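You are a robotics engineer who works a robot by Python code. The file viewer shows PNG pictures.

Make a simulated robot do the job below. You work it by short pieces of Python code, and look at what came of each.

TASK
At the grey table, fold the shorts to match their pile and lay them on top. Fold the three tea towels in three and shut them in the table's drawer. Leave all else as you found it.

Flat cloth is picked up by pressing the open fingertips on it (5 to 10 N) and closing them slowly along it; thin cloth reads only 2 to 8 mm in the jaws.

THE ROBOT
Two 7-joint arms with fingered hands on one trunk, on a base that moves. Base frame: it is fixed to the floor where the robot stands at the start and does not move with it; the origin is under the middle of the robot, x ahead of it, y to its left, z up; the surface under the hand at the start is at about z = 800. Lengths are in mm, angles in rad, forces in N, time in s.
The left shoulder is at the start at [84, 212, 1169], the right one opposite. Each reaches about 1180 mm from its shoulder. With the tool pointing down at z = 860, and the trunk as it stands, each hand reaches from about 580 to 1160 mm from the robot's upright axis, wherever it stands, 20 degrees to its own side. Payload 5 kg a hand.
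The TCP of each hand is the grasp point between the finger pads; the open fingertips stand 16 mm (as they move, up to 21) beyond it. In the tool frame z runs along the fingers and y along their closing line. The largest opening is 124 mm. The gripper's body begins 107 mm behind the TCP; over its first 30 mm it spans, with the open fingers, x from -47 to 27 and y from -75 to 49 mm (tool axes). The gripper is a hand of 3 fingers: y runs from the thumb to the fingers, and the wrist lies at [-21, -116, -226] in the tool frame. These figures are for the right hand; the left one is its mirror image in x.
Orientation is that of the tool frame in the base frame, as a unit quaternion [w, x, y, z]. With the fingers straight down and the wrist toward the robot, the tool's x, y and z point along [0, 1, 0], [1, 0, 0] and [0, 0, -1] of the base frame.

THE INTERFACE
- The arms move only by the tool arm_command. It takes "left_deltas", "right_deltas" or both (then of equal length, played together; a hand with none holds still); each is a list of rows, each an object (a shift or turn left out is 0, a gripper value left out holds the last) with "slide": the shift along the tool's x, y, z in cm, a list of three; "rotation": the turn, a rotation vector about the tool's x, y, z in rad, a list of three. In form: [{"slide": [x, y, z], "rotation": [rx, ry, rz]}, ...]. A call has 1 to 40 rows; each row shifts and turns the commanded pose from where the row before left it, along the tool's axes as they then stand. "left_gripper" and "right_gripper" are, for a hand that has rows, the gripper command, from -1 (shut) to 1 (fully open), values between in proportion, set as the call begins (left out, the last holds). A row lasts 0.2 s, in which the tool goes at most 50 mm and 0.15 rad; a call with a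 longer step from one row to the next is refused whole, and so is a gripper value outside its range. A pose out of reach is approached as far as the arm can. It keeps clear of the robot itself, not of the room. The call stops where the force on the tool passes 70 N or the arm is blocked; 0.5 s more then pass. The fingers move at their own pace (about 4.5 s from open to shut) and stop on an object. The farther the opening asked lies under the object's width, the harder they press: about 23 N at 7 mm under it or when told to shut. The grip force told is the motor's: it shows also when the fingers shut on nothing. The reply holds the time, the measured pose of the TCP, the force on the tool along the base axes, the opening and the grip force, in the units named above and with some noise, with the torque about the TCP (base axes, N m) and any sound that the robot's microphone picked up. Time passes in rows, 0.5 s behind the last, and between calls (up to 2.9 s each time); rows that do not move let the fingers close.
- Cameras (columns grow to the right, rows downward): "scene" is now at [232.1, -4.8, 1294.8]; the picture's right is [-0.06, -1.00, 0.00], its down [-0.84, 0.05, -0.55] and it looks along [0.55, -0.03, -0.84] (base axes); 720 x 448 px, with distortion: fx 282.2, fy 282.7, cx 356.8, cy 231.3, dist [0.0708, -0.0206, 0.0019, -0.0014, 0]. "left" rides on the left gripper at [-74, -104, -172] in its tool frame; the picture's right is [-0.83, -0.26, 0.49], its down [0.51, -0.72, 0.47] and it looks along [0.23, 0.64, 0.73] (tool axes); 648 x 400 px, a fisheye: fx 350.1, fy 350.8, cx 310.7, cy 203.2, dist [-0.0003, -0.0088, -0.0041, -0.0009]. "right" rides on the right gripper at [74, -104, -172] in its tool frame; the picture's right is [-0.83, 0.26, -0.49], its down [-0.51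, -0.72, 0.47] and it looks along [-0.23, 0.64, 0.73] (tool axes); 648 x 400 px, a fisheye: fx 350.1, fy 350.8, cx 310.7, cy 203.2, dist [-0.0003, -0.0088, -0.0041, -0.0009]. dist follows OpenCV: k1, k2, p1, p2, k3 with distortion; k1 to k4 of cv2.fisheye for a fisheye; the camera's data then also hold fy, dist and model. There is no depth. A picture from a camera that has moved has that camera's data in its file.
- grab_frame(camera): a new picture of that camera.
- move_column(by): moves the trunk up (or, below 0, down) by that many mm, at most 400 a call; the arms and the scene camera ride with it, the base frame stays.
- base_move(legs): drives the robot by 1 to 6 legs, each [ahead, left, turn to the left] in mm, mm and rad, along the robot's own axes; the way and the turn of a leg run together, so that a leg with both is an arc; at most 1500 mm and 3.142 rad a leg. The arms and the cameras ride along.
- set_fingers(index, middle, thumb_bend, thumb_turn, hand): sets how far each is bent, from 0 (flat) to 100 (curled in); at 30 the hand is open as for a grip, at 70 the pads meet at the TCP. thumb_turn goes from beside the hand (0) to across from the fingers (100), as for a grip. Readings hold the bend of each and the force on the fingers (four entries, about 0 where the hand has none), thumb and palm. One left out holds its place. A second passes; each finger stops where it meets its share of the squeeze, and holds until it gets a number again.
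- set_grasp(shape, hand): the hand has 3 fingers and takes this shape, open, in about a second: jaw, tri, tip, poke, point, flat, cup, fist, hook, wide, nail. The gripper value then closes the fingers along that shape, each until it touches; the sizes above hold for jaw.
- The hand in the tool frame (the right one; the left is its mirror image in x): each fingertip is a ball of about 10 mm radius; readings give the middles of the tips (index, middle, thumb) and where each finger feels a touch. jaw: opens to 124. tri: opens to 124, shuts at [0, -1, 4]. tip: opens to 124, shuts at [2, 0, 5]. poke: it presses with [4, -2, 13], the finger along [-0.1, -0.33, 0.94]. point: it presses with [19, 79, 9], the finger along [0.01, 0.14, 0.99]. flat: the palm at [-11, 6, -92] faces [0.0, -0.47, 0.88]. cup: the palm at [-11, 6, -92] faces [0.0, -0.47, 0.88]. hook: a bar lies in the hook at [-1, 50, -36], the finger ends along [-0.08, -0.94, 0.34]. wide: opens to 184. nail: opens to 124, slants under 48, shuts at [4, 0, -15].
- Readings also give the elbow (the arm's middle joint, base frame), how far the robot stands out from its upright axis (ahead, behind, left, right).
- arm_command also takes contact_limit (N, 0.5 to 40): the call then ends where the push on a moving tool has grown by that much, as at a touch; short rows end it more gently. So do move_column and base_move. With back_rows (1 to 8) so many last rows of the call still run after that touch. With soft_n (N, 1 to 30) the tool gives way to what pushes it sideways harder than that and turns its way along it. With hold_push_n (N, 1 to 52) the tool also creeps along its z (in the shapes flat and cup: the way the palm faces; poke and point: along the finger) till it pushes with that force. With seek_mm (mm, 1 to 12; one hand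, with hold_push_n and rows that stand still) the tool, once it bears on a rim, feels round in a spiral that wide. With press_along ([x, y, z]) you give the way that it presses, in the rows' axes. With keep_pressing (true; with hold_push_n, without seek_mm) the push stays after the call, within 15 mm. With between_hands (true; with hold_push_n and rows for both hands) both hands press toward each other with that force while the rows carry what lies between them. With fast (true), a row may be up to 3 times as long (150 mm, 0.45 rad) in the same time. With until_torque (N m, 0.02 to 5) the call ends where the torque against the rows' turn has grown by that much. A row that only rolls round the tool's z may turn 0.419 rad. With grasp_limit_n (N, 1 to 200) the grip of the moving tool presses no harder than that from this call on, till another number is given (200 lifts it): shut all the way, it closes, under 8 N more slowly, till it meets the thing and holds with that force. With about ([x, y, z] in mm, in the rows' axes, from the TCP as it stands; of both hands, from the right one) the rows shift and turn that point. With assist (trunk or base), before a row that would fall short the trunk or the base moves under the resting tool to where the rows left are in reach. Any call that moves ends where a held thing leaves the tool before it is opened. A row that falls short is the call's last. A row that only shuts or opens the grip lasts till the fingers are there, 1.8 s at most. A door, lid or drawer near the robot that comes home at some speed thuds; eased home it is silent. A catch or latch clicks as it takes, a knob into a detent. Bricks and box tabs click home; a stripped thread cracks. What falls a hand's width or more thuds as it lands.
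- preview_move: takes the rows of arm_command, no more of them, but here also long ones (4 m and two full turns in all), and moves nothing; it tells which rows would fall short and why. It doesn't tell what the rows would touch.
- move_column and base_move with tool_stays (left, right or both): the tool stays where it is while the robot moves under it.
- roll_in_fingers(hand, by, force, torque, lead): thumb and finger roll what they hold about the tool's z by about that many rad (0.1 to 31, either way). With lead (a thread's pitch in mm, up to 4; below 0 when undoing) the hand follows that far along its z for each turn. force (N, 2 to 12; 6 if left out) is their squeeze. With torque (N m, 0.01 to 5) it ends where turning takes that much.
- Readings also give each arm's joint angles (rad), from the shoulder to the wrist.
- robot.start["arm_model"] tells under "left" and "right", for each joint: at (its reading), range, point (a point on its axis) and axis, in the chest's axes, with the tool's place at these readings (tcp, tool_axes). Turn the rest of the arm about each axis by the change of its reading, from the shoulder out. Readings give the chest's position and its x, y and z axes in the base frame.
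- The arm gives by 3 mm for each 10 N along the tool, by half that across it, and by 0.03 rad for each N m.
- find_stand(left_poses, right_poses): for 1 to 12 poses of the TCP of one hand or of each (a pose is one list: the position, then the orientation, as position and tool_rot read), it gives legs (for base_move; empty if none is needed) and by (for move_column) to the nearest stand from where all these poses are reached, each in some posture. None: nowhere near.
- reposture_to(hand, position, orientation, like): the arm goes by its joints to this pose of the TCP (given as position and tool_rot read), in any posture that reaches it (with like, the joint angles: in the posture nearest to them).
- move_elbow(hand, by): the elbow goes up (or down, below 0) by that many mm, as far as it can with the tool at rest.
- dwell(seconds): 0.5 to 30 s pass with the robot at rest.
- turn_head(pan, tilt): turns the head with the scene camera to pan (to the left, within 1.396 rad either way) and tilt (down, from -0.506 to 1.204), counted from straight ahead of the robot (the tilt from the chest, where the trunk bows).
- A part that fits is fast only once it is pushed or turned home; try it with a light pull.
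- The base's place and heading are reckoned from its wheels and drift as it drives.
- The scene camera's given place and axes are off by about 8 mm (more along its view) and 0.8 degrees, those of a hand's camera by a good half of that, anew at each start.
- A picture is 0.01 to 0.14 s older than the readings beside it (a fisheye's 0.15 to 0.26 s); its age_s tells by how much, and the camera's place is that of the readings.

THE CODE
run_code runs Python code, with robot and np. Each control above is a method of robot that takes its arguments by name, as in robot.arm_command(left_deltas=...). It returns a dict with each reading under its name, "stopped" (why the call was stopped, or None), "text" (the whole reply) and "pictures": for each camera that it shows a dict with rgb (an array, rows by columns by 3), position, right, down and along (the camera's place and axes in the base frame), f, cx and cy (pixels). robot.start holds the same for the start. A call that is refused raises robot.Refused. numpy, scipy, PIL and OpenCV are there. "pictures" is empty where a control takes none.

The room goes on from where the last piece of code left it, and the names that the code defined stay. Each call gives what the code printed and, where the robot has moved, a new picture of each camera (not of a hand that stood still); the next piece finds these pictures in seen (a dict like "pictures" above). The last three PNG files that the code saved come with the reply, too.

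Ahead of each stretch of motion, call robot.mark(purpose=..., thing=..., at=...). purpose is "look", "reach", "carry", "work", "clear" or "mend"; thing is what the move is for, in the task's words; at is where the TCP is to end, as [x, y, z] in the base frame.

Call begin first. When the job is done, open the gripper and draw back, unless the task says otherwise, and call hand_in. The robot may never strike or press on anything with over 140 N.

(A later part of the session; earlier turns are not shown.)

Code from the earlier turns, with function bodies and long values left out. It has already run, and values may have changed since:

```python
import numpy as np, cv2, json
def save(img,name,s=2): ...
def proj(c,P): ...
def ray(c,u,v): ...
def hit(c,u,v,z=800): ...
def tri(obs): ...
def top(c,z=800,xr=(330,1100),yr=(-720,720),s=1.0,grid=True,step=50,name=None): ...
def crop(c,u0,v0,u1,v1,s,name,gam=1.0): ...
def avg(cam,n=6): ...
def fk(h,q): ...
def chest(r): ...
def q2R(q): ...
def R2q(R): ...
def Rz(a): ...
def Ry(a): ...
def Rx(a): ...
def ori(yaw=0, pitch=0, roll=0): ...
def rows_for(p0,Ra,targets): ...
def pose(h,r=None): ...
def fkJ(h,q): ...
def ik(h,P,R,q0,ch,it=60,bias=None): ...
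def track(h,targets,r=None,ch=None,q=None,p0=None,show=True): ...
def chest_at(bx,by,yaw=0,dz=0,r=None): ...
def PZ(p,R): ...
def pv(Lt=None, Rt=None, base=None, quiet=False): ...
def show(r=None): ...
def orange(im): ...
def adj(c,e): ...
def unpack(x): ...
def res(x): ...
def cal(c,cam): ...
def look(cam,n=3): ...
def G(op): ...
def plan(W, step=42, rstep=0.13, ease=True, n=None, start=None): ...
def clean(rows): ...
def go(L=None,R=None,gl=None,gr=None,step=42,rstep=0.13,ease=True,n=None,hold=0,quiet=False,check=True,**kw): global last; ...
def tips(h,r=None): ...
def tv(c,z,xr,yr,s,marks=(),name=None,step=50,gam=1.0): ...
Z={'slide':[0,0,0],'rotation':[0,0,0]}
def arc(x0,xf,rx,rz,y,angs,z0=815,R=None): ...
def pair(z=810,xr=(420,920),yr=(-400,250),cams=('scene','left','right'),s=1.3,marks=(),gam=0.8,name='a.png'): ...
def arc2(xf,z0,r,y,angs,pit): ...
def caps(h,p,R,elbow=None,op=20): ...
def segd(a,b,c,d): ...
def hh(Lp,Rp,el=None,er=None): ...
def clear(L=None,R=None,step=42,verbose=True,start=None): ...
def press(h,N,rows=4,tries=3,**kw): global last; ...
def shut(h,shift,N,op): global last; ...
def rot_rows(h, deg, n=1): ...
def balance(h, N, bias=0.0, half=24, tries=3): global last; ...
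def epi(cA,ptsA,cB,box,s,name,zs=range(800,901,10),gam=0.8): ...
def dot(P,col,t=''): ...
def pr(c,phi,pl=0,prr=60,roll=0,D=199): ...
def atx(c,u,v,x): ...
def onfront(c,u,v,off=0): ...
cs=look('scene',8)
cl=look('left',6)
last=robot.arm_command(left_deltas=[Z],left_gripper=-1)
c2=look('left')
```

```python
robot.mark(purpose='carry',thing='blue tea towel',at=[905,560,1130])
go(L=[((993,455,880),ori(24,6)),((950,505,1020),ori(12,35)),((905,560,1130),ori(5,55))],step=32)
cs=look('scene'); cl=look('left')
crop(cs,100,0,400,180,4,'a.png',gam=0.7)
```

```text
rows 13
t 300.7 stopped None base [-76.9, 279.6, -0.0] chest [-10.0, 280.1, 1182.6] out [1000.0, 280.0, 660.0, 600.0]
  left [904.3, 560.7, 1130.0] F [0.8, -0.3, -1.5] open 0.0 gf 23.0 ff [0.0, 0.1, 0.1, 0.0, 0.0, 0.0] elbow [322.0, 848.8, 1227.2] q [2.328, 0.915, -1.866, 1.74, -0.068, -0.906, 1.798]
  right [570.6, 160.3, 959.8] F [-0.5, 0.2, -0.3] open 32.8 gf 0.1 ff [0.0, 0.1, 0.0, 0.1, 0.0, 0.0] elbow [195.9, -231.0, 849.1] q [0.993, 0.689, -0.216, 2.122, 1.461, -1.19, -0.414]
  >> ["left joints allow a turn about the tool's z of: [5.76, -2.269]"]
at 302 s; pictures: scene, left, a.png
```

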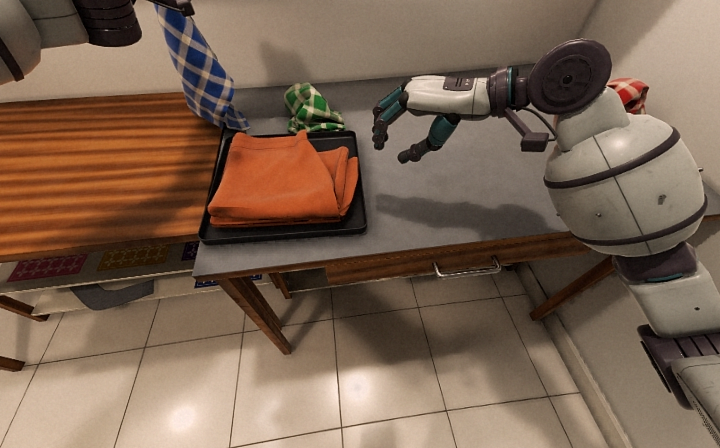

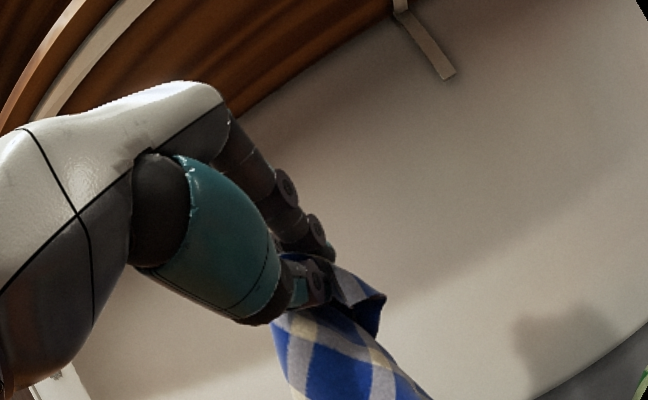

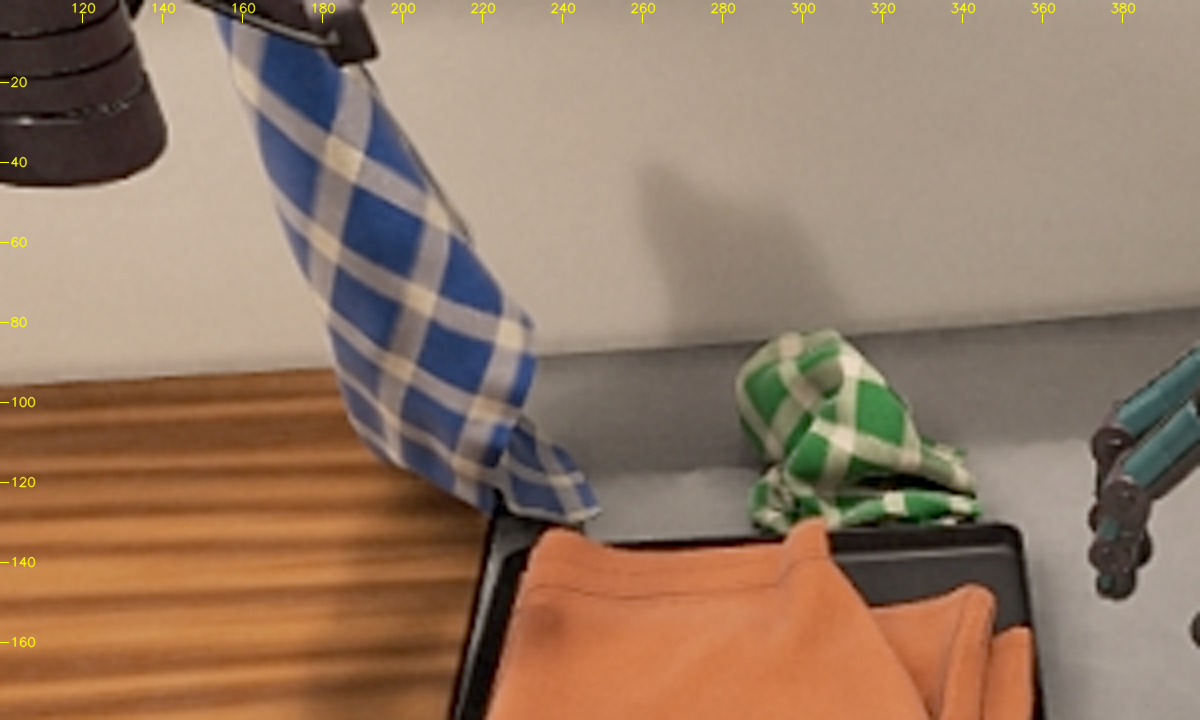

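```python
Lw=[((875,655,1195),ori(5,62)),((770,690,1250),ori(0,58)),((660,640,1340),ori(-10,48))]
pv(Lw,None)
robot.mark(purpose='carry',thing='blue tea towel',at=[307,490,1340])
go(L=Lw,step=36)
last=robot.base_move(legs=[[-353,-150,0]])
last=robot.turn_head(pan=0.05,tilt=0.58)
show()
cs=look('scene'); 
crop(cs,0,0,720,448,2,'a.png',gam=0.7)
```

```text
None every row is in reach
rows 13
t 305.0 stopped None base [-76.9, 279.6, -0.0] chest [-9.8, 280.5, 1180.1] out [760.0, 280.0, 760.0, 600.0]
  left [660.1, 639.1, 1340.6] F [0.8, 0.1, -1.1] open 0.0 gf 23.3 ff [0.0, 0.1, 0.1, 0.0, 0.0, 0.0] elbow [107.9, 958.0, 1226.0] q [2.646, 1.405, -1.573, 2.098, 0.97, -0.75, 0.852]
  right [570.5, 160.5, 959.9] F [-0.4, 0.1, -0.3] open 32.8 gf 0.0 ff [0.0, 0.0, 0.0, 0.0, 0.0, 0.0] elbow [198.0, -231.1, 847.0] q [1.0, 0.691, -0.216, 2.124, 1.463, -1.192, -0.408]
  >> ["left joints allow a turn about the tool's z of: [3.491, -2.269]"]
t 309.9 stopped None base [-430.8, 128.5, -0.003] chest [-363.9, 130.9, 1180.1] out [760.0, 280.0, 760.0, 600.0]
  left [305.3, 492.1, 1340.2] F [0.7, 0.0, -1.3] open 0.0 gf 23.3 ff [0.1, 0.0, 0.0, 0.1, 0.1, 0.0] elbow [-248.0, 808.9, 1225.9] q [2.646, 1.405, -1.573, 2.098, 0.97, -0.749, 0.852]
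  right [216.9, 12.7, 960.1] F [-0.4, 0.1, -0.2] open 32.8 gf 0.0 ff [0.0, 0.0, 0.1, 0.0, 0.0, 0.0] elbow [-155.0, -379.9, 847.1] q [1.0, 0.691, -0.216, 2.124, 1.463, -1.192, -0.408]
at 312 s; pictures: scene, right, left, a.png
```

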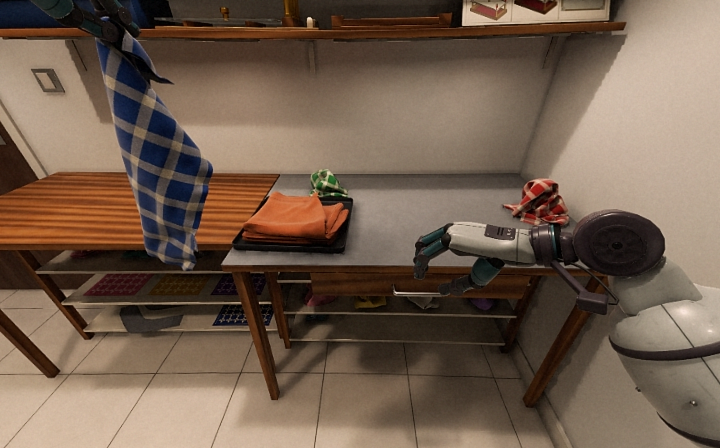

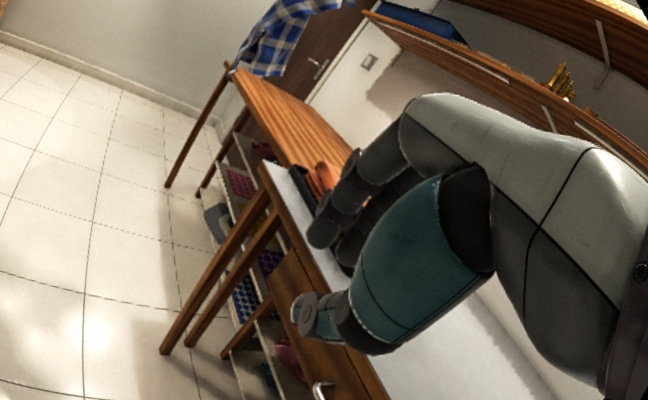

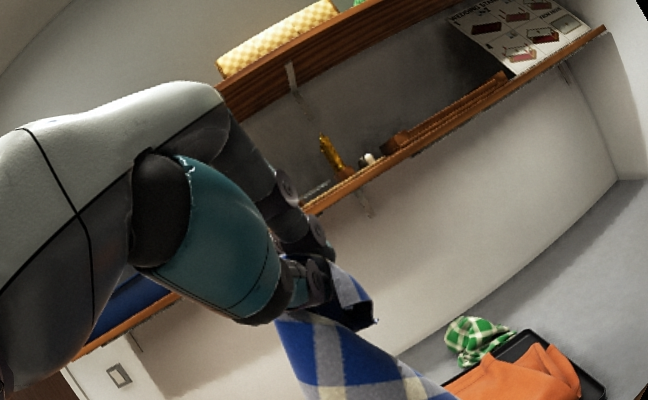

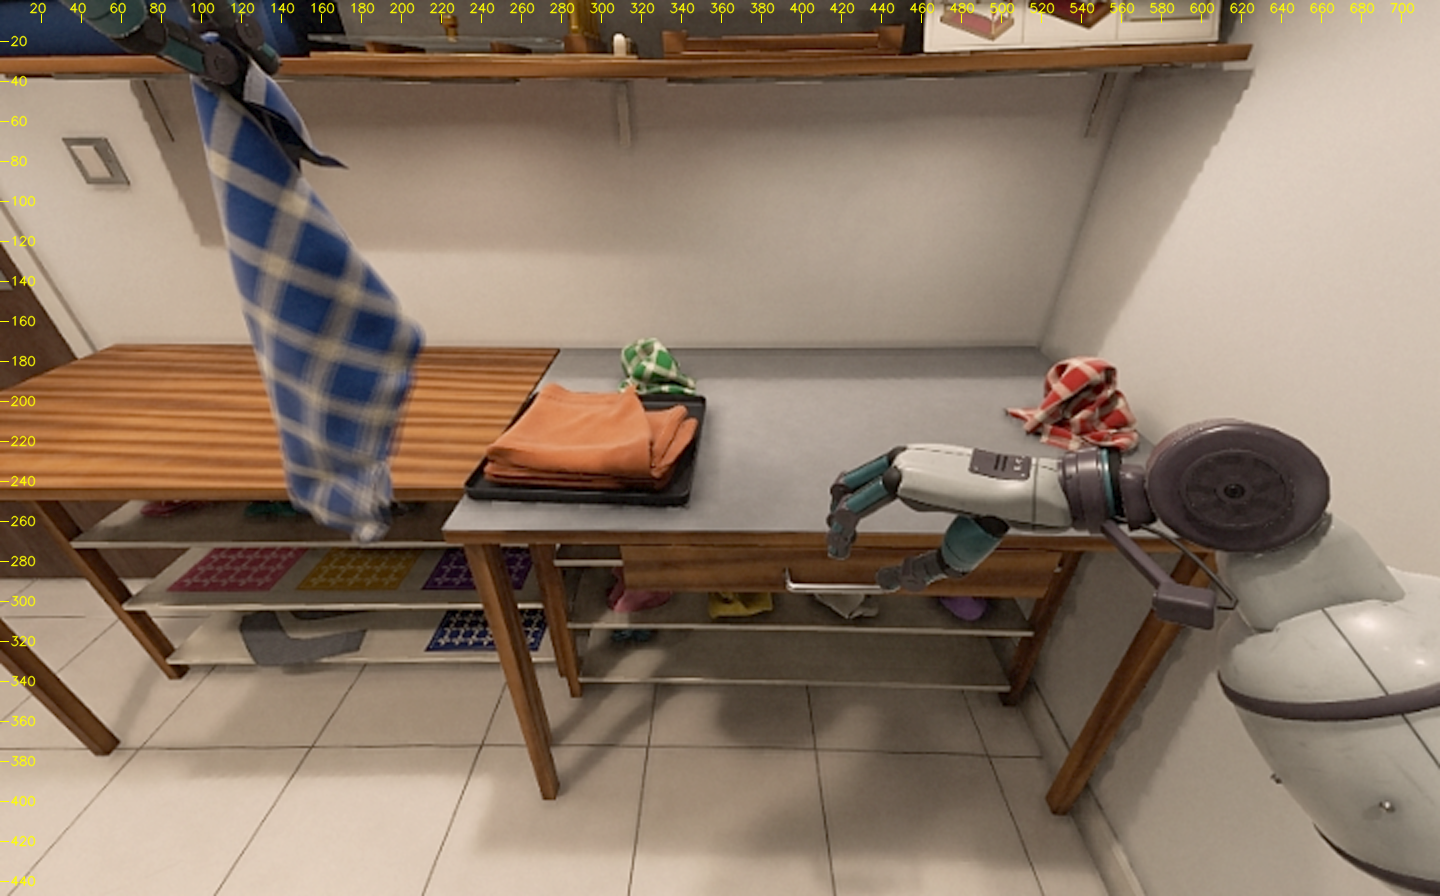

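```python
Rh=ori(2.3,70)
print(hit(cs,395,293.5,720),hit(cs,430,294.5,720))
Rw=[((300,-10,830),ori(25,55)),((380,-10,736),Rh)]
pv(None,Rw+[((432,-8,718),Rh),((80,-22,718),Rh)])
robot.mark(purpose='reach',thing='drawer handle',at=[432,-8,718])
go(R=Rw,gr=G(34))
cs=look('scene'); cr=look('right')
crop(cs,340,240,520,360,6,'a.png',gam=0.6)
crop(cr,60,100,460,400,3,'b.png',gam=0.6)
```

```text
[424.   55.4 720. ] [425.5 -46.6 720. ]
None every row is in reach
rows 12
t 316.7 stopped None base [-430.8, 128.5, -0.003] chest [-363.9, 130.8, 1179.9] out [840.0, 280.0, 760.0, 320.0]
  left [305.2, 492.0, 1340.3] F [0.5, 0.0, -1.2] open 0.0 gf 23.7 ff [0.0, 0.1, 0.1, 0.0, 0.1, 0.1] elbow [-248.0, 808.9, 1225.9] q [2.646, 1.405, -1.573, 2.098, 0.97, -0.75, 0.852]
  right [379.5, -10.0, 736.9] F [-0.5, 0.5, 0.0] open 35.8 gf 0.0 ff [0.0, 0.0, 0.1, 0.0, 0.0, 0.0] elbow [-308.1, -114.9, 692.0] q [0.564, 0.082, -0.164, 1.682, 0.66, 0.237, -0.604]
  >> ["right joints allow a turn about the tool's z of: [3.142, -5.411]"]
at 317 s; pictures: scene, right, a.png, b.png
```

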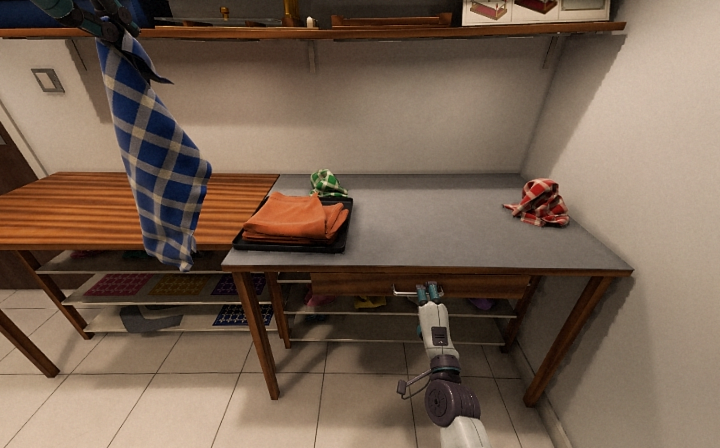

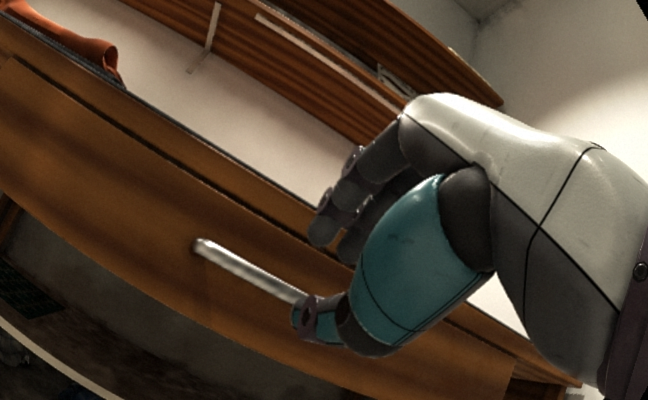

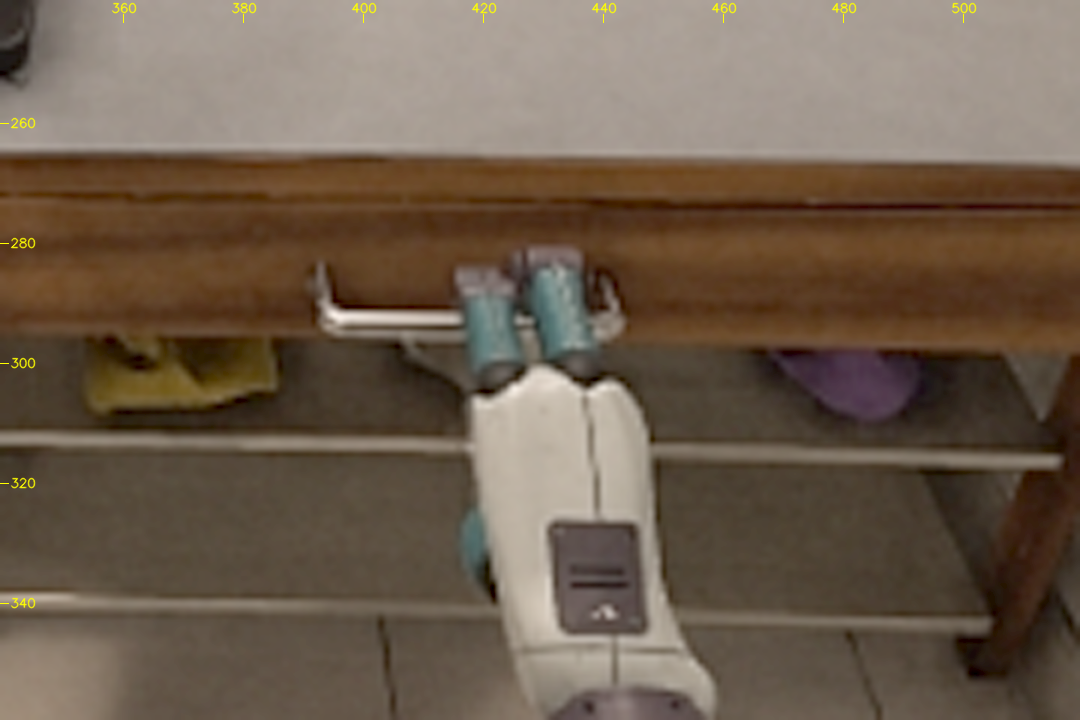

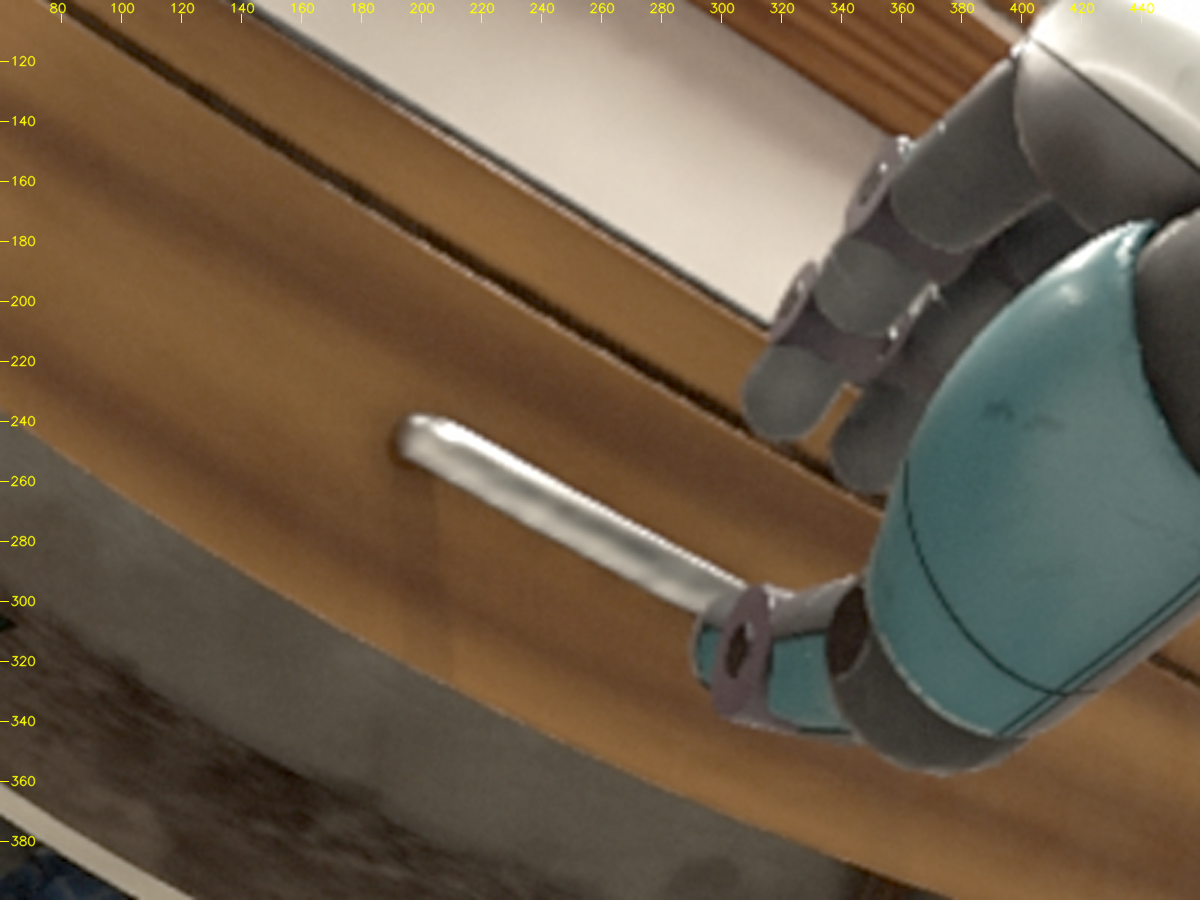

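```python
P,e=tri([(cs,394.5,293.2),(cr,201,246)]); print(P,e)
print(atx(cr,280,292,P[0]+2),hit(cs,442,293.5,P[2]),hit(cs,393,284,P[2]))
print('front top/bottom',atx(cr,200,185,460),atx(cr,200,322,460),atx(cr,200,135,459))
```

```text
[421.8  58.8 722.9] [1.6, 1.6]
[423.8  -4.4 720.8] [428.4 -81.2 722.9] [460.3  59.5 722.9]
front top/bottom [460.   86.5 770. ] [460.   34.  672.9] [459.  109.7 807.7]
at 317 s; pictures: none, as the robot has not moved
```

```python
go(R=[((431,-10,719.5),Rh)],n=4,quiet=True); print(last['right_position'],last['right_contact_force'])
last=robot.arm_command(right_deltas=[Z],right_gripper=-1,grasp_limit_n=200); show()
ax=np.array([-np.cos(np.radians(2.3)),-np.sin(np.radians(2.3)),0])
robot.mark(purpose='work',thing='drawer',at=[100,-23,720])
p0,R=pose('right'); H0=p0.copy()
d=np.cumsum([3,5,8,12,16,20,20,20,20,20,20,18,12,6])
last=robot.arm_command(right_deltas=clean(rows_for(p0,R,[(p0+ax*x,R) for x in d])),soft_n=6)
show()
cs=look('scene'); crop(cs,260,220,620,420,4,'a.png',gam=0.6)
```

```text
[429.2, -10.5, 719.8] [-6.4, 0.2, 1.7]
t 320.7 stopped None base [-430.7, 128.5, -0.003] chest [-362.8, 130.7, 1180.0] out [880.0, 280.0, 760.0, 330.0]
  left [306.7, 491.5, 1339.6] F [0.7, 0.0, -1.3] open 0.0 gf 23.6 ff [0.1, 0.0, 0.0, 0.0, 0.0, 0.0] elbow [-248.0, 808.9, 1225.9] q [2.646, 1.405, -1.573, 2.098, 0.97, -0.749, 0.852]
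  right [432.1, -10.4, 714.4] F [-0.9, 0.1, -3.5] open 1.5 gf 23.5 ff [0.0, 0.0, 0.0, 0.0, 17.8, 0.0] elbow [-254.1, -125.1, 701.0] q [0.679, 0.108, -0.206, 1.517, 0.684, 0.293, -0.583]
  >> ["right joints allow a turn about the tool's z of: [3.142, -5.411]"]
t 324.2 stopped None base [-430.8, 128.5, -0.003] chest [-363.2, 130.9, 1180.1] out [760.0, 280.0, 760.0, 340.0]
  left [306.3, 491.9, 1339.6] F [0.5, 0.0, -1.1] open 0.0 gf 23.2 ff [0.0, 0.1, 0.0, 0.1, 0.0, 0.0] elbow [-248.0, 808.9, 1225.9] q [2.646, 1.405, -1.573, 2.098, 0.97, -0.749, 0.852]
  right [232.4, -17.5, 715.4] F [2.4, 2.1, -4.1] open 0.2 gf 23.2 ff [0.1, 0.0, 0.0, 0.0, 22.1, 0.0] elbow [-452.0, -138.1, 704.8] q [0.26, 0.133, -0.176, 1.918, 0.634, 0.319, -0.588]
  >> ["right joints allow a turn about the tool's z of: [0.175, -4.712]"]
at 324 s; pictures: scene, right, a.png
```

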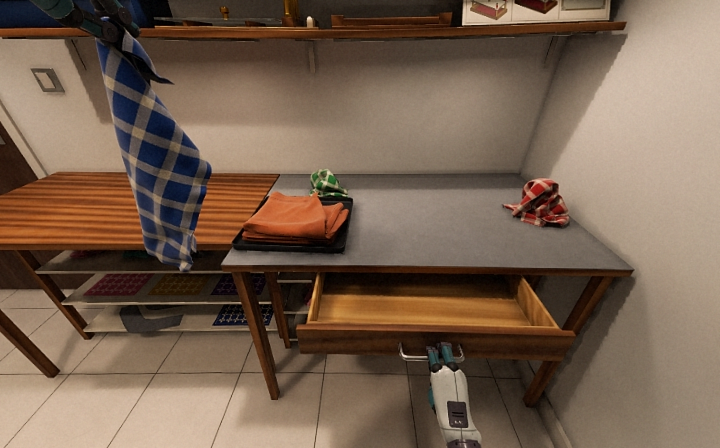

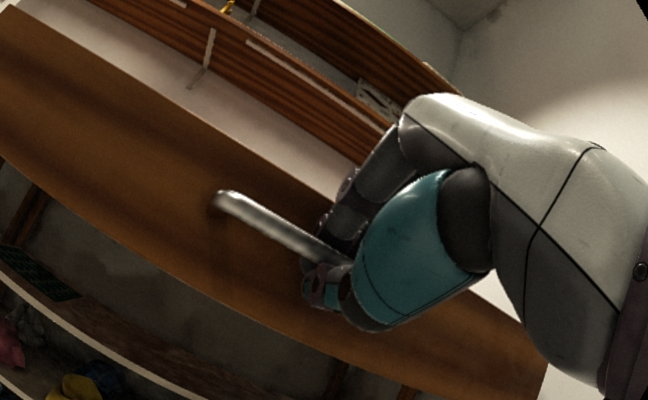

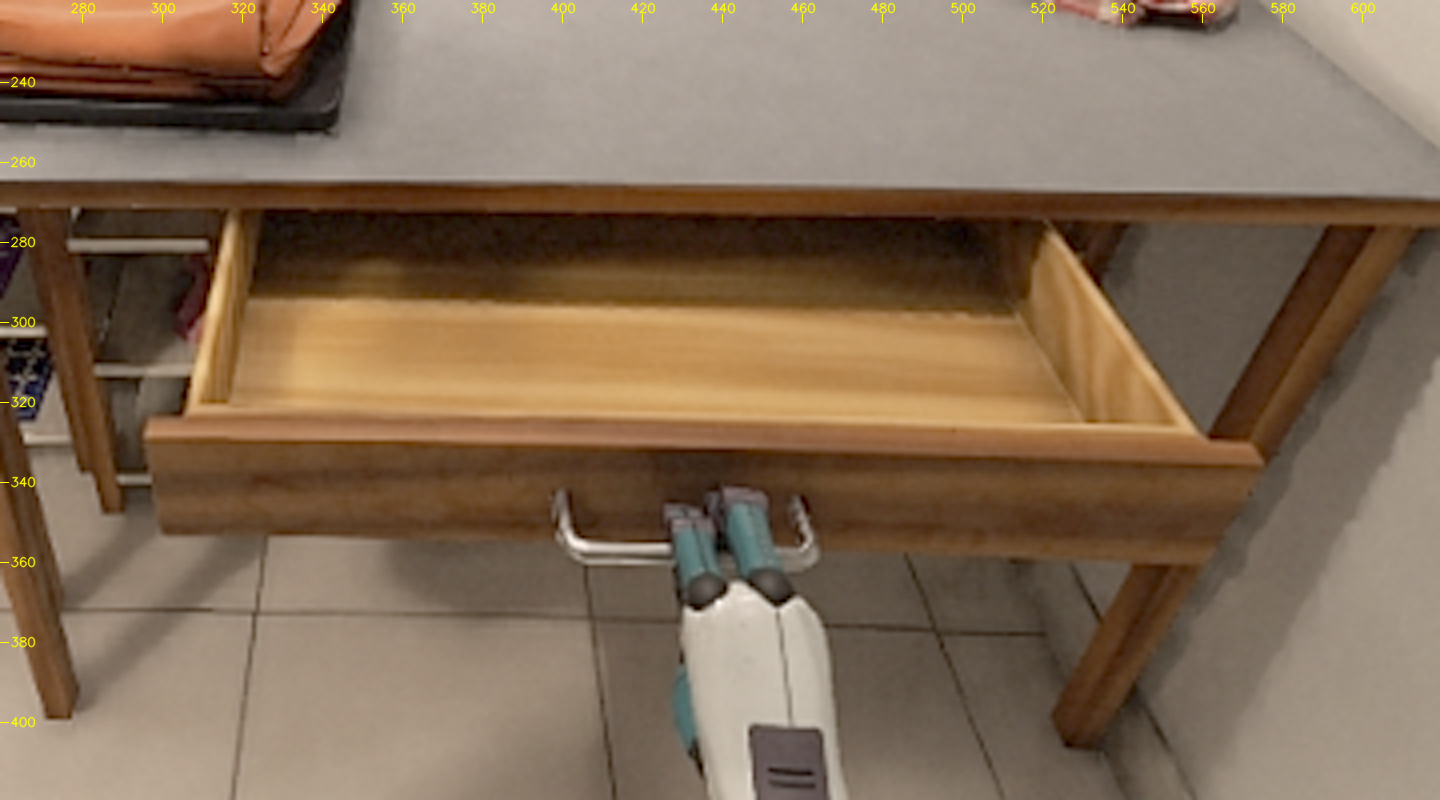

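```python
p0,R=pose('right')
rows=clean(rows_for(p0,R,[(p0+ax*x+[0,0,min(x/30,1.0)],R) for x in np.arange(10,161,10)]))
print(robot.preview_move(right_deltas=rows)['text'][:200])
robot.mark(purpose='work',thing='drawer',at=[72,-24,716])
last=robot.arm_command(right_deltas=rows,soft_n=6,contact_limit=9)
show(); print('out',np.dot(pose('right')[0]-H0,ax))
cs=look('scene'); crop(cs,260,220,660,448,3,'a.png',gam=0.6)
```

```text
every row is in reach
right fingertips at the last pose, as now bent (base frame): [[75.0, -17.0, 720.0], [73.0, -40.0, 719.0], [70.0, -24.0, 709.0]]
t 331.2 stopped None base [-430.8, 128.5, -0.003] chest [-363.3, 130.9, 1180.1] out [760.0, 280.0, 760.0, 380.0]
  left [306.3, 491.8, 1339.7] F [0.6, 0.0, -1.1] open 0.0 gf 23.0 ff [0.0, 0.0, 0.0, 0.1, 0.0, 0.1] elbow [-248.0, 808.9, 1225.9] q [2.646, 1.405, -1.573, 2.098, 0.97, -0.749, 0.852]
  right [73.7, -23.3, 715.9] F [1.9, 2.3, -4.7] open 0.2 gf 22.8 ff [0.0, 0.0, 0.0, 0.0, 22.6, 0.0] elbow [-595.1, -172.9, 768.9] q [-0.073, 0.208, -0.204, 2.112, 0.569, 0.487, -0.548]
  >> ["right joints allow a turn about the tool's z of: [0.349, -3.84]"]
out 358.62897133268746
at 331 s; pictures: scene, right, a.png
```

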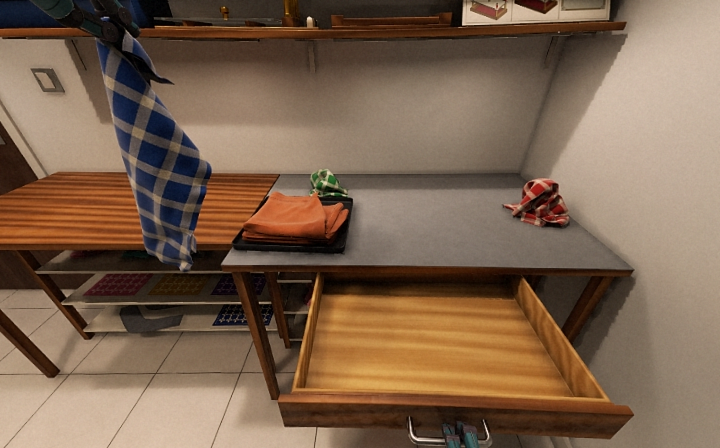

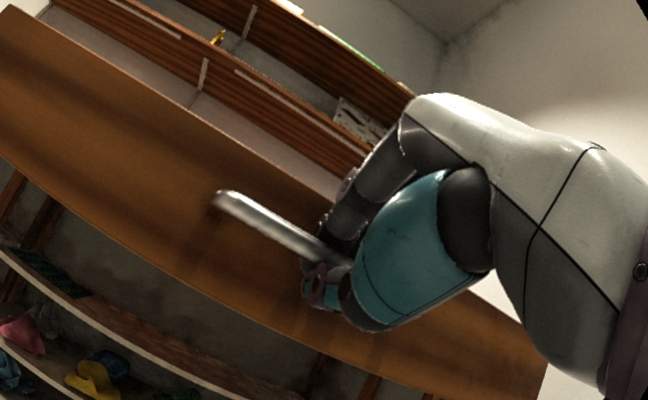

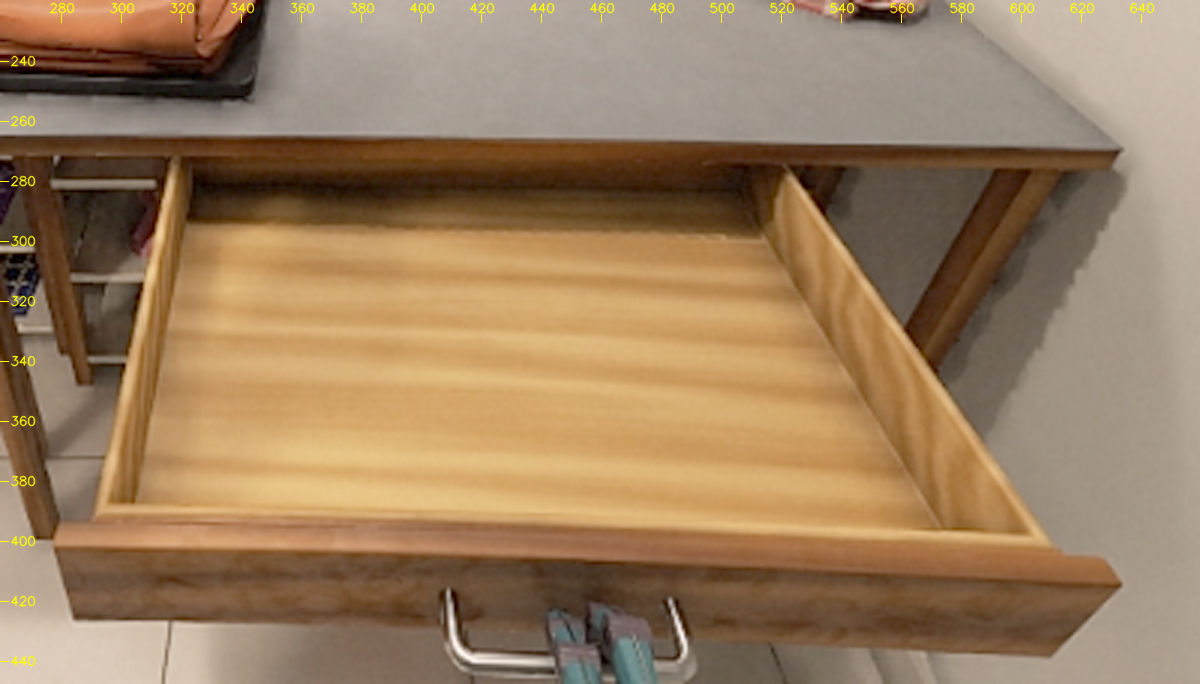

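```python
for z in (755,762,770): print(z,'top inner L',hit(cs,320,273,z),hit(cs,296,387,z),'R',hit(cs,521,276,z),hit(cs,604,397,z),'front',hit(cs,280,393,z),hit(cs,628,406,z),hit(cs,278,401,z))
for z in (675,682,690): print(z,'floor L',hit(cs,323,281,z),hit(cs,305,387,z),'R',hit(cs,507,284,z),hit(cs,573,396,z))
cs=look('scene',6)
crop(cs,80,10,240,285,4,'a.png',gam=0.7)
```

```text
755 top inner L [464.1 283.  755. ] [125.2 274.  755. ] R [ 481.7 -313.3  755. ] [ 144.2 -320.8  755. ] front [112.8 302.7 755. ] [ 130.7 -353.6  755. ] [ 98.2 302.2 755. ]
762 top inner L [456.2 281.2 762. ] [121.4 272.3 762. ] R [ 473.6 -308.   762. ] [ 140.2 -315.3  762. ] front [109.2 300.6 762. ] [ 126.9 -347.8  762. ] [ 94.8 300.1 762. ]
770 top inner L [447.2 279.  770. ] [117.2 270.3 770. ] R [ 464.4 -301.8  770. ] [ 135.6 -309.1  770. ] front [105.1 298.2 770. ] [ 122.5 -341.1  770. ] [ 90.9 297.7 770. ]
675 floor L [514.7 287.5 675. ] [168.8 273.4 675. ] R [ 532.1 -314.4  675. ] [ 186.7 -318.6  675. ]
682 floor L [507.3 285.9 682. ] [165.1 271.9 682. ] R [ 524.5 -309.7  682. ] [ 182.8 -313.8  682. ]
690 floor L [498.7 283.9 690. ] [160.8 270.1 690. ] R [ 515.8 -304.2  690. ] [ 178.3 -308.3  690. ]
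at 331 s; pictures: a.png
```

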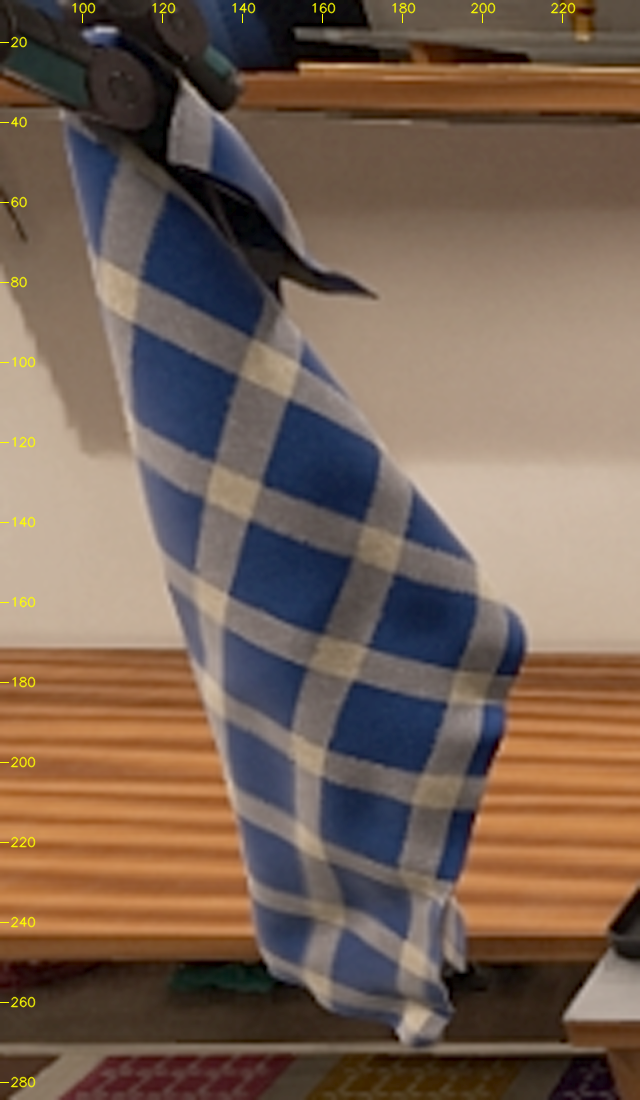

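```python
cl=look('left',5)
crop(cl,250,220,480,400,5,'a.png',gam=0.5)
print(tri([(cs,173,83),(cl,378,321)]),pose('left')[0])
```

```text
(array([ 357.1,  476.1, 1273.2]), [1.2, 1.2]) [ 306.3  491.8 1339.7]
at 331 s; pictures: a.png
```

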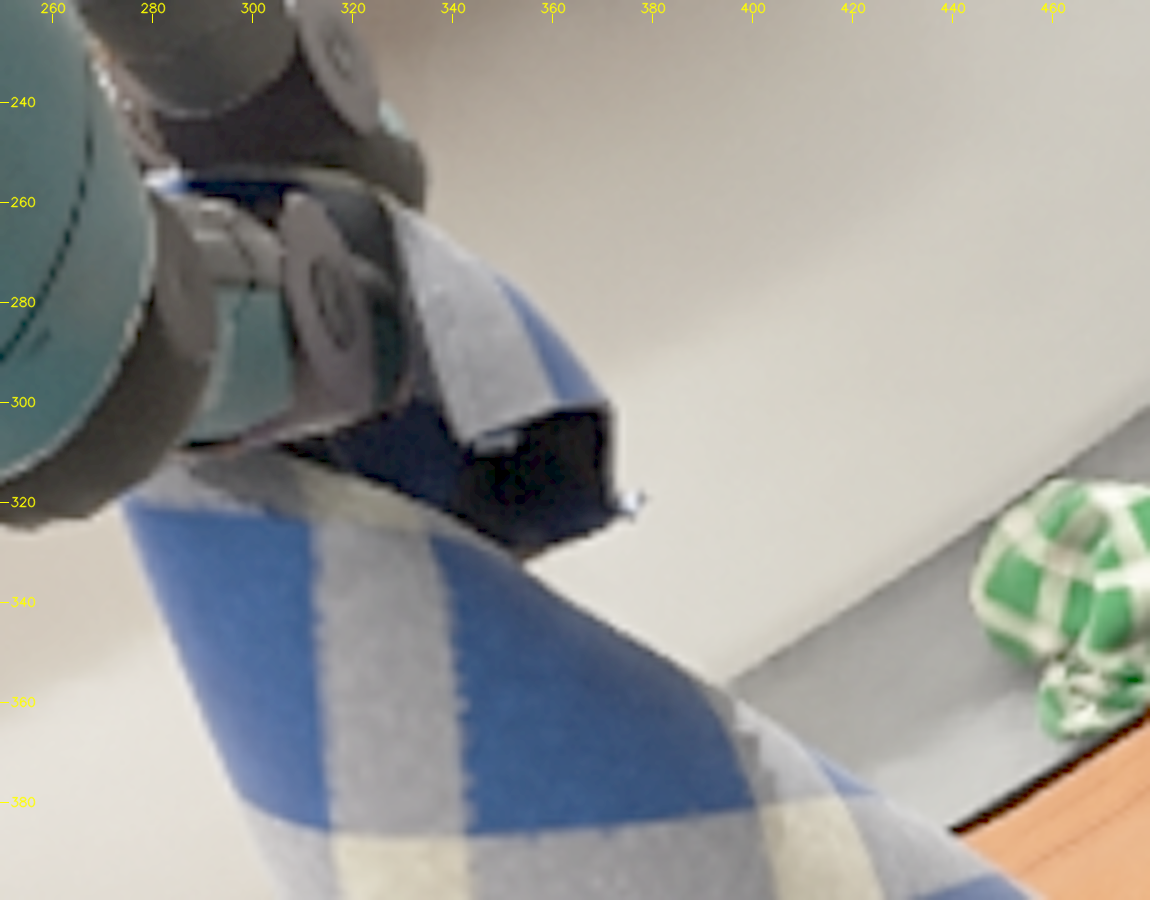

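```python
p0,R=pose('right')
robot.mark(purpose='clear',thing='drawer handle',at=[35,-25,735])
last=robot.arm_command(right_deltas=clean(rows_for(p0,R,[(p0+[0,0,2],R),(p0+[-1,0,4],R),(p0+[-2,0,5],R)]))+[Z]*3,right_gripper=G(40))
Rw=[((35,-25,737),Rh),((50,-40,840),ori(8,62)),((200,-70,980),ori(30,62)),((290,-30,1110),ori(55,65))]
pl,Rl=pose('left')
Lw=[(pl+[0,-5,0],Rl),(pl+[3,-30,0],Rl),((320,380,1335),Rl),((330,290,1330),Rl)]
pv(Lw,Rw); clear(Lw,Rw)
robot.mark(purpose='reach',thing='blue tea towel',at=[290,-30,1110])
go(L=Lw,R=Rw,step=38)
cs=look('scene',1); cr=look('right',1)
crop(cs,160,0,480,320,3,'a.png',gam=0.7)
crop(cr,0,0,648,400,2,'b.png',gam=0.7)
```

```text
None every row is in reach
hand-hand min (325, 'thumbtip/fingers') at row 14 of 14 end (325, 'thumbtip/fingers')
Traceback (most recent call last):
  File "code120", line 9, in <module>
    go(L=Lw,R=Rw,step=38)
    ~~^^^^^^^^^^^^^^^^^^^
  File "code11", line 38, in go
    if 'fall short' in t: raise RuntimeError('NOT MOVED: '+t)
                          ^^^^^^^^^^^^^^^^^^^^^^^^^^^^^^^^^^^
RuntimeError: NOT MOVED: right hand would fall short: row 6, 7 (row 6: joint 4 at its end (1 is at the shoulder); short by 36.0 mm and 0.07 rad; another posture of the arm reaches the last pose; with assist the robot looks for a place from which the rows are in reach)
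left fingertips at the last pose, as now bent (base frame): [[336.0, 279.0, 1330.0], [336.0, 305.0, 1328.0], [326.0, 291.0, 1318.0]]
right fingertips at the last pose, as now bent (base frame): [[292.0, -12.0, 1134.0], [312.0, -24.0, 1135.0], [283.0, -38.0, 1080.0]]
at 333 s; pictures: scene, right
```

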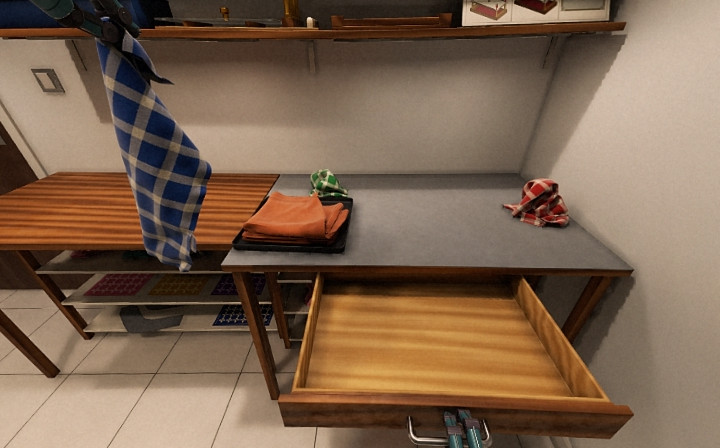

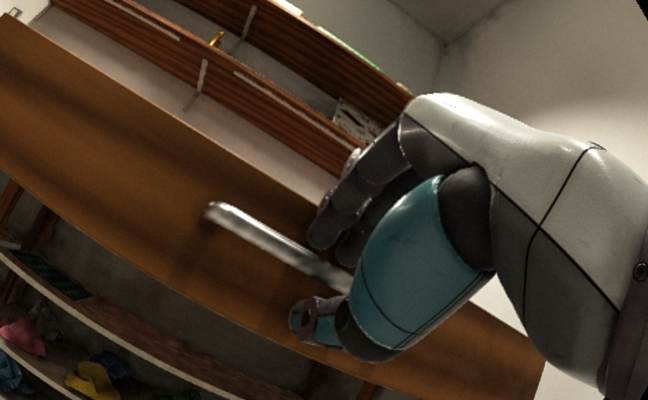

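```python
Rw=[((35,-25,737),Rh),((55,-35,815),ori(5,80)),((175,-50,895),ori(18,75)),((290,-30,1110),ori(55,65))]
robot.mark(purpose='reach',thing='blue tea towel',at=[290,-30,1110])
go(L=Lw,R=Rw,step=38)
cs=look('scene',1); cr=look('right',1)
crop(cs,160,0,480,320,3,'a.png',gam=0.7)
crop(cr,0,0,648,400,2,'b.png',gam=0.7)
```

```text
rows 16
t 336.8 stopped None base [-430.8, 128.5, -0.003] chest [-364.1, 130.7, 1180.2] out [780.0, 280.0, 680.0, 740.0]
  left [329.8, 290.2, 1330.0] F [0.5, -0.1, -1.1] open 0.0 gf 22.5 ff [0.0, 0.0, 0.0, 0.0, 0.0, 0.1] elbow [-97.1, 736.9, 1279.8] q [2.532, 1.038, -1.491, 2.171, 0.658, -1.061, 1.25]
  right [289.7, -29.0, 1110.3] F [-0.5, 0.2, 0.0] open 39.0 gf 0.1 ff [0.0, 0.1, 0.0, 0.1, 0.0, 0.0] elbow [-184.1, -524.1, 1086.1] q [1.552, 1.246, -1.056, 2.047, 0.492, 0.264, 0.93]
  >> ["left joints allow a turn about the tool's z of: [4.014, -1.92]", "right joints allow a turn about the tool's z of: [2.967, -4.887]"]
at 338 s; pictures: scene, right, left, a.png, b.png
```

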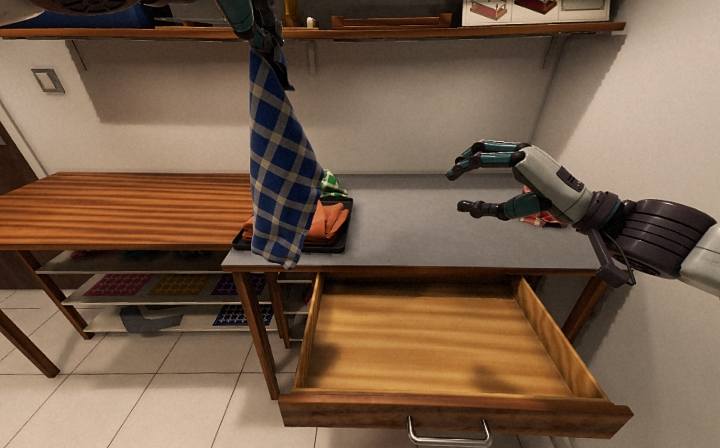

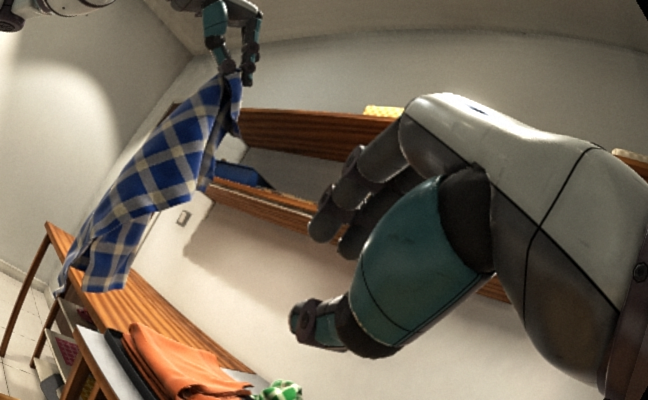

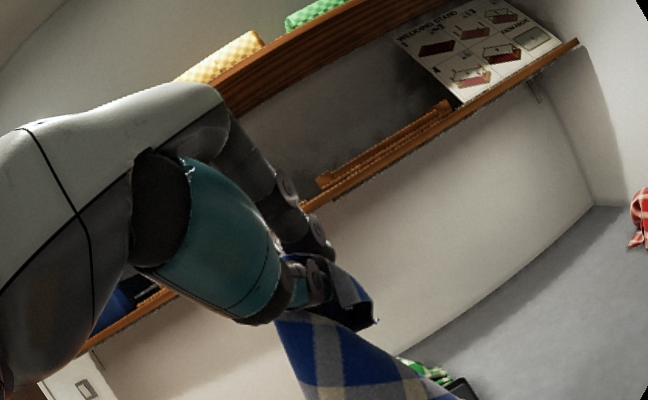

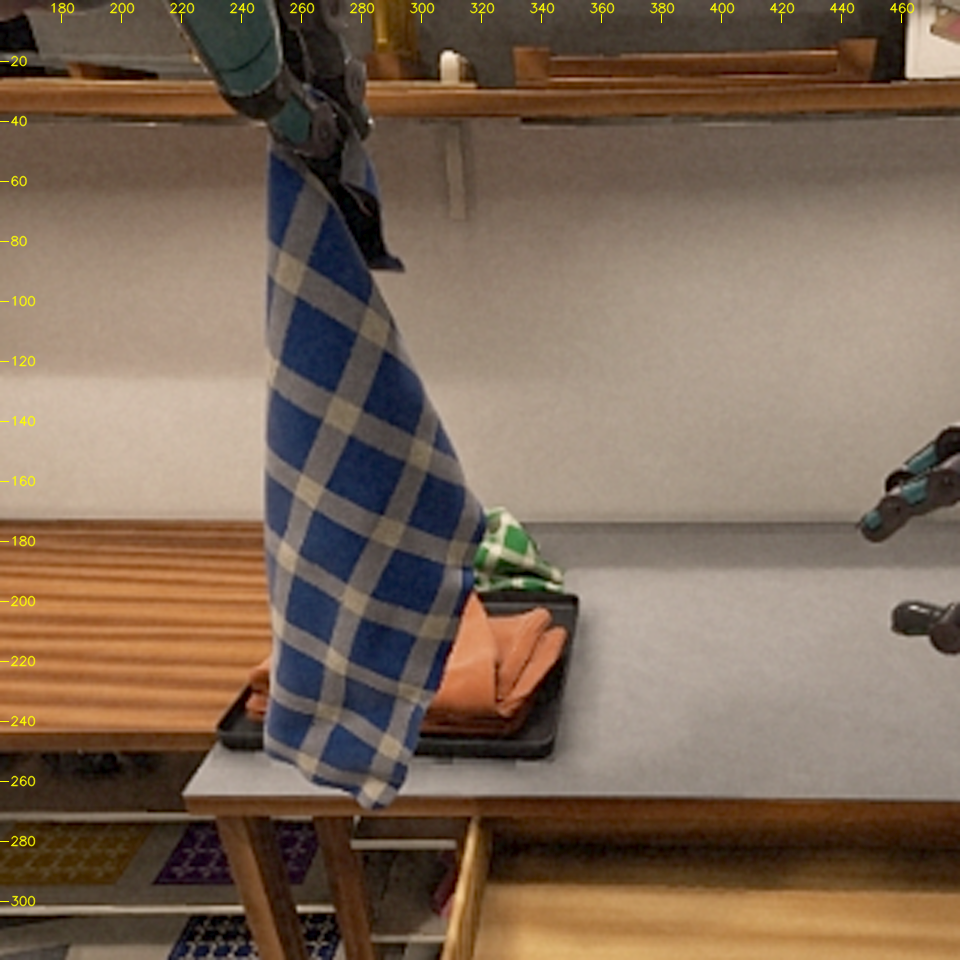

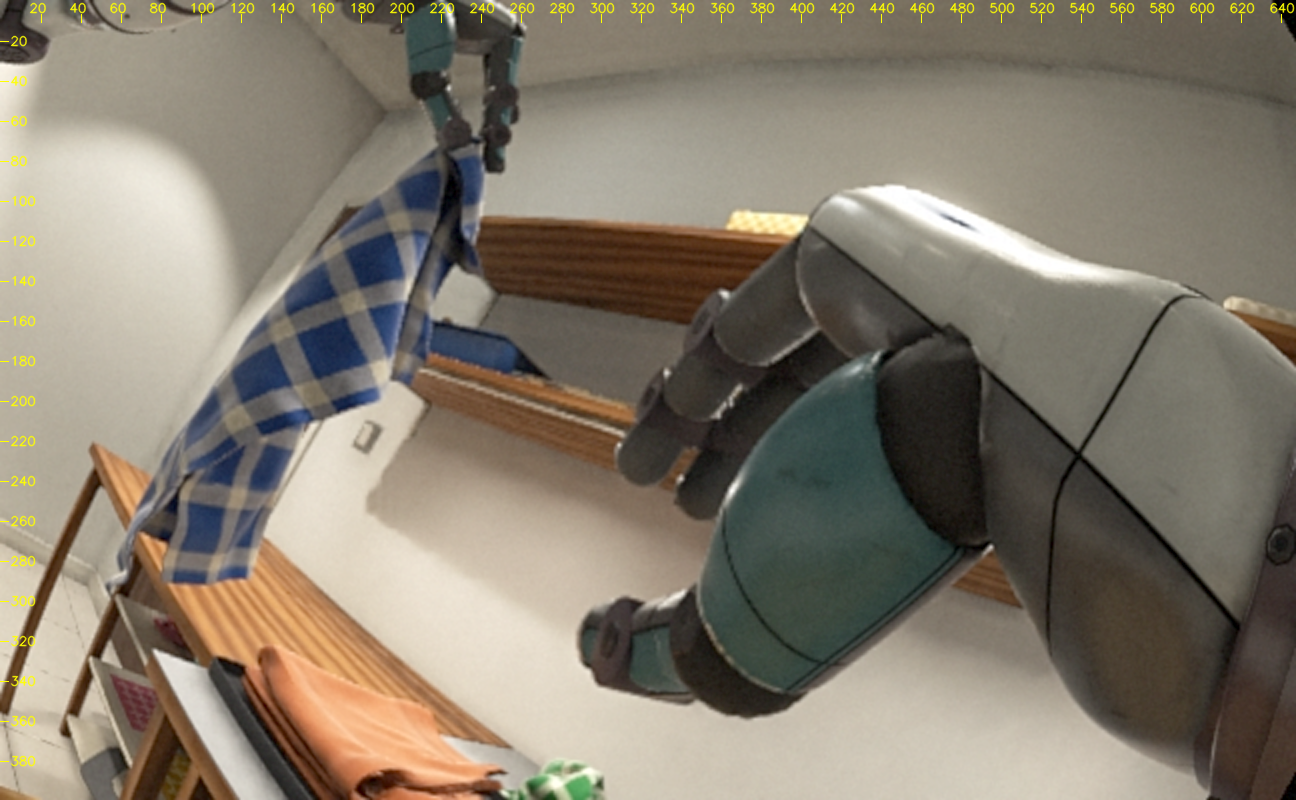

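```python
cs=look('scene',6); cr=look('right',6)
crop(cr,40,60,260,310,5,'a.png',gam=0.7)
crop(cs,230,30,350,280,5,'b.png',gam=0.7)
crop(cs,480,320,640,448,6,'c.png',gam=0.6)
```

```text
at 340 s; pictures: a.png, b.png, c.png
```

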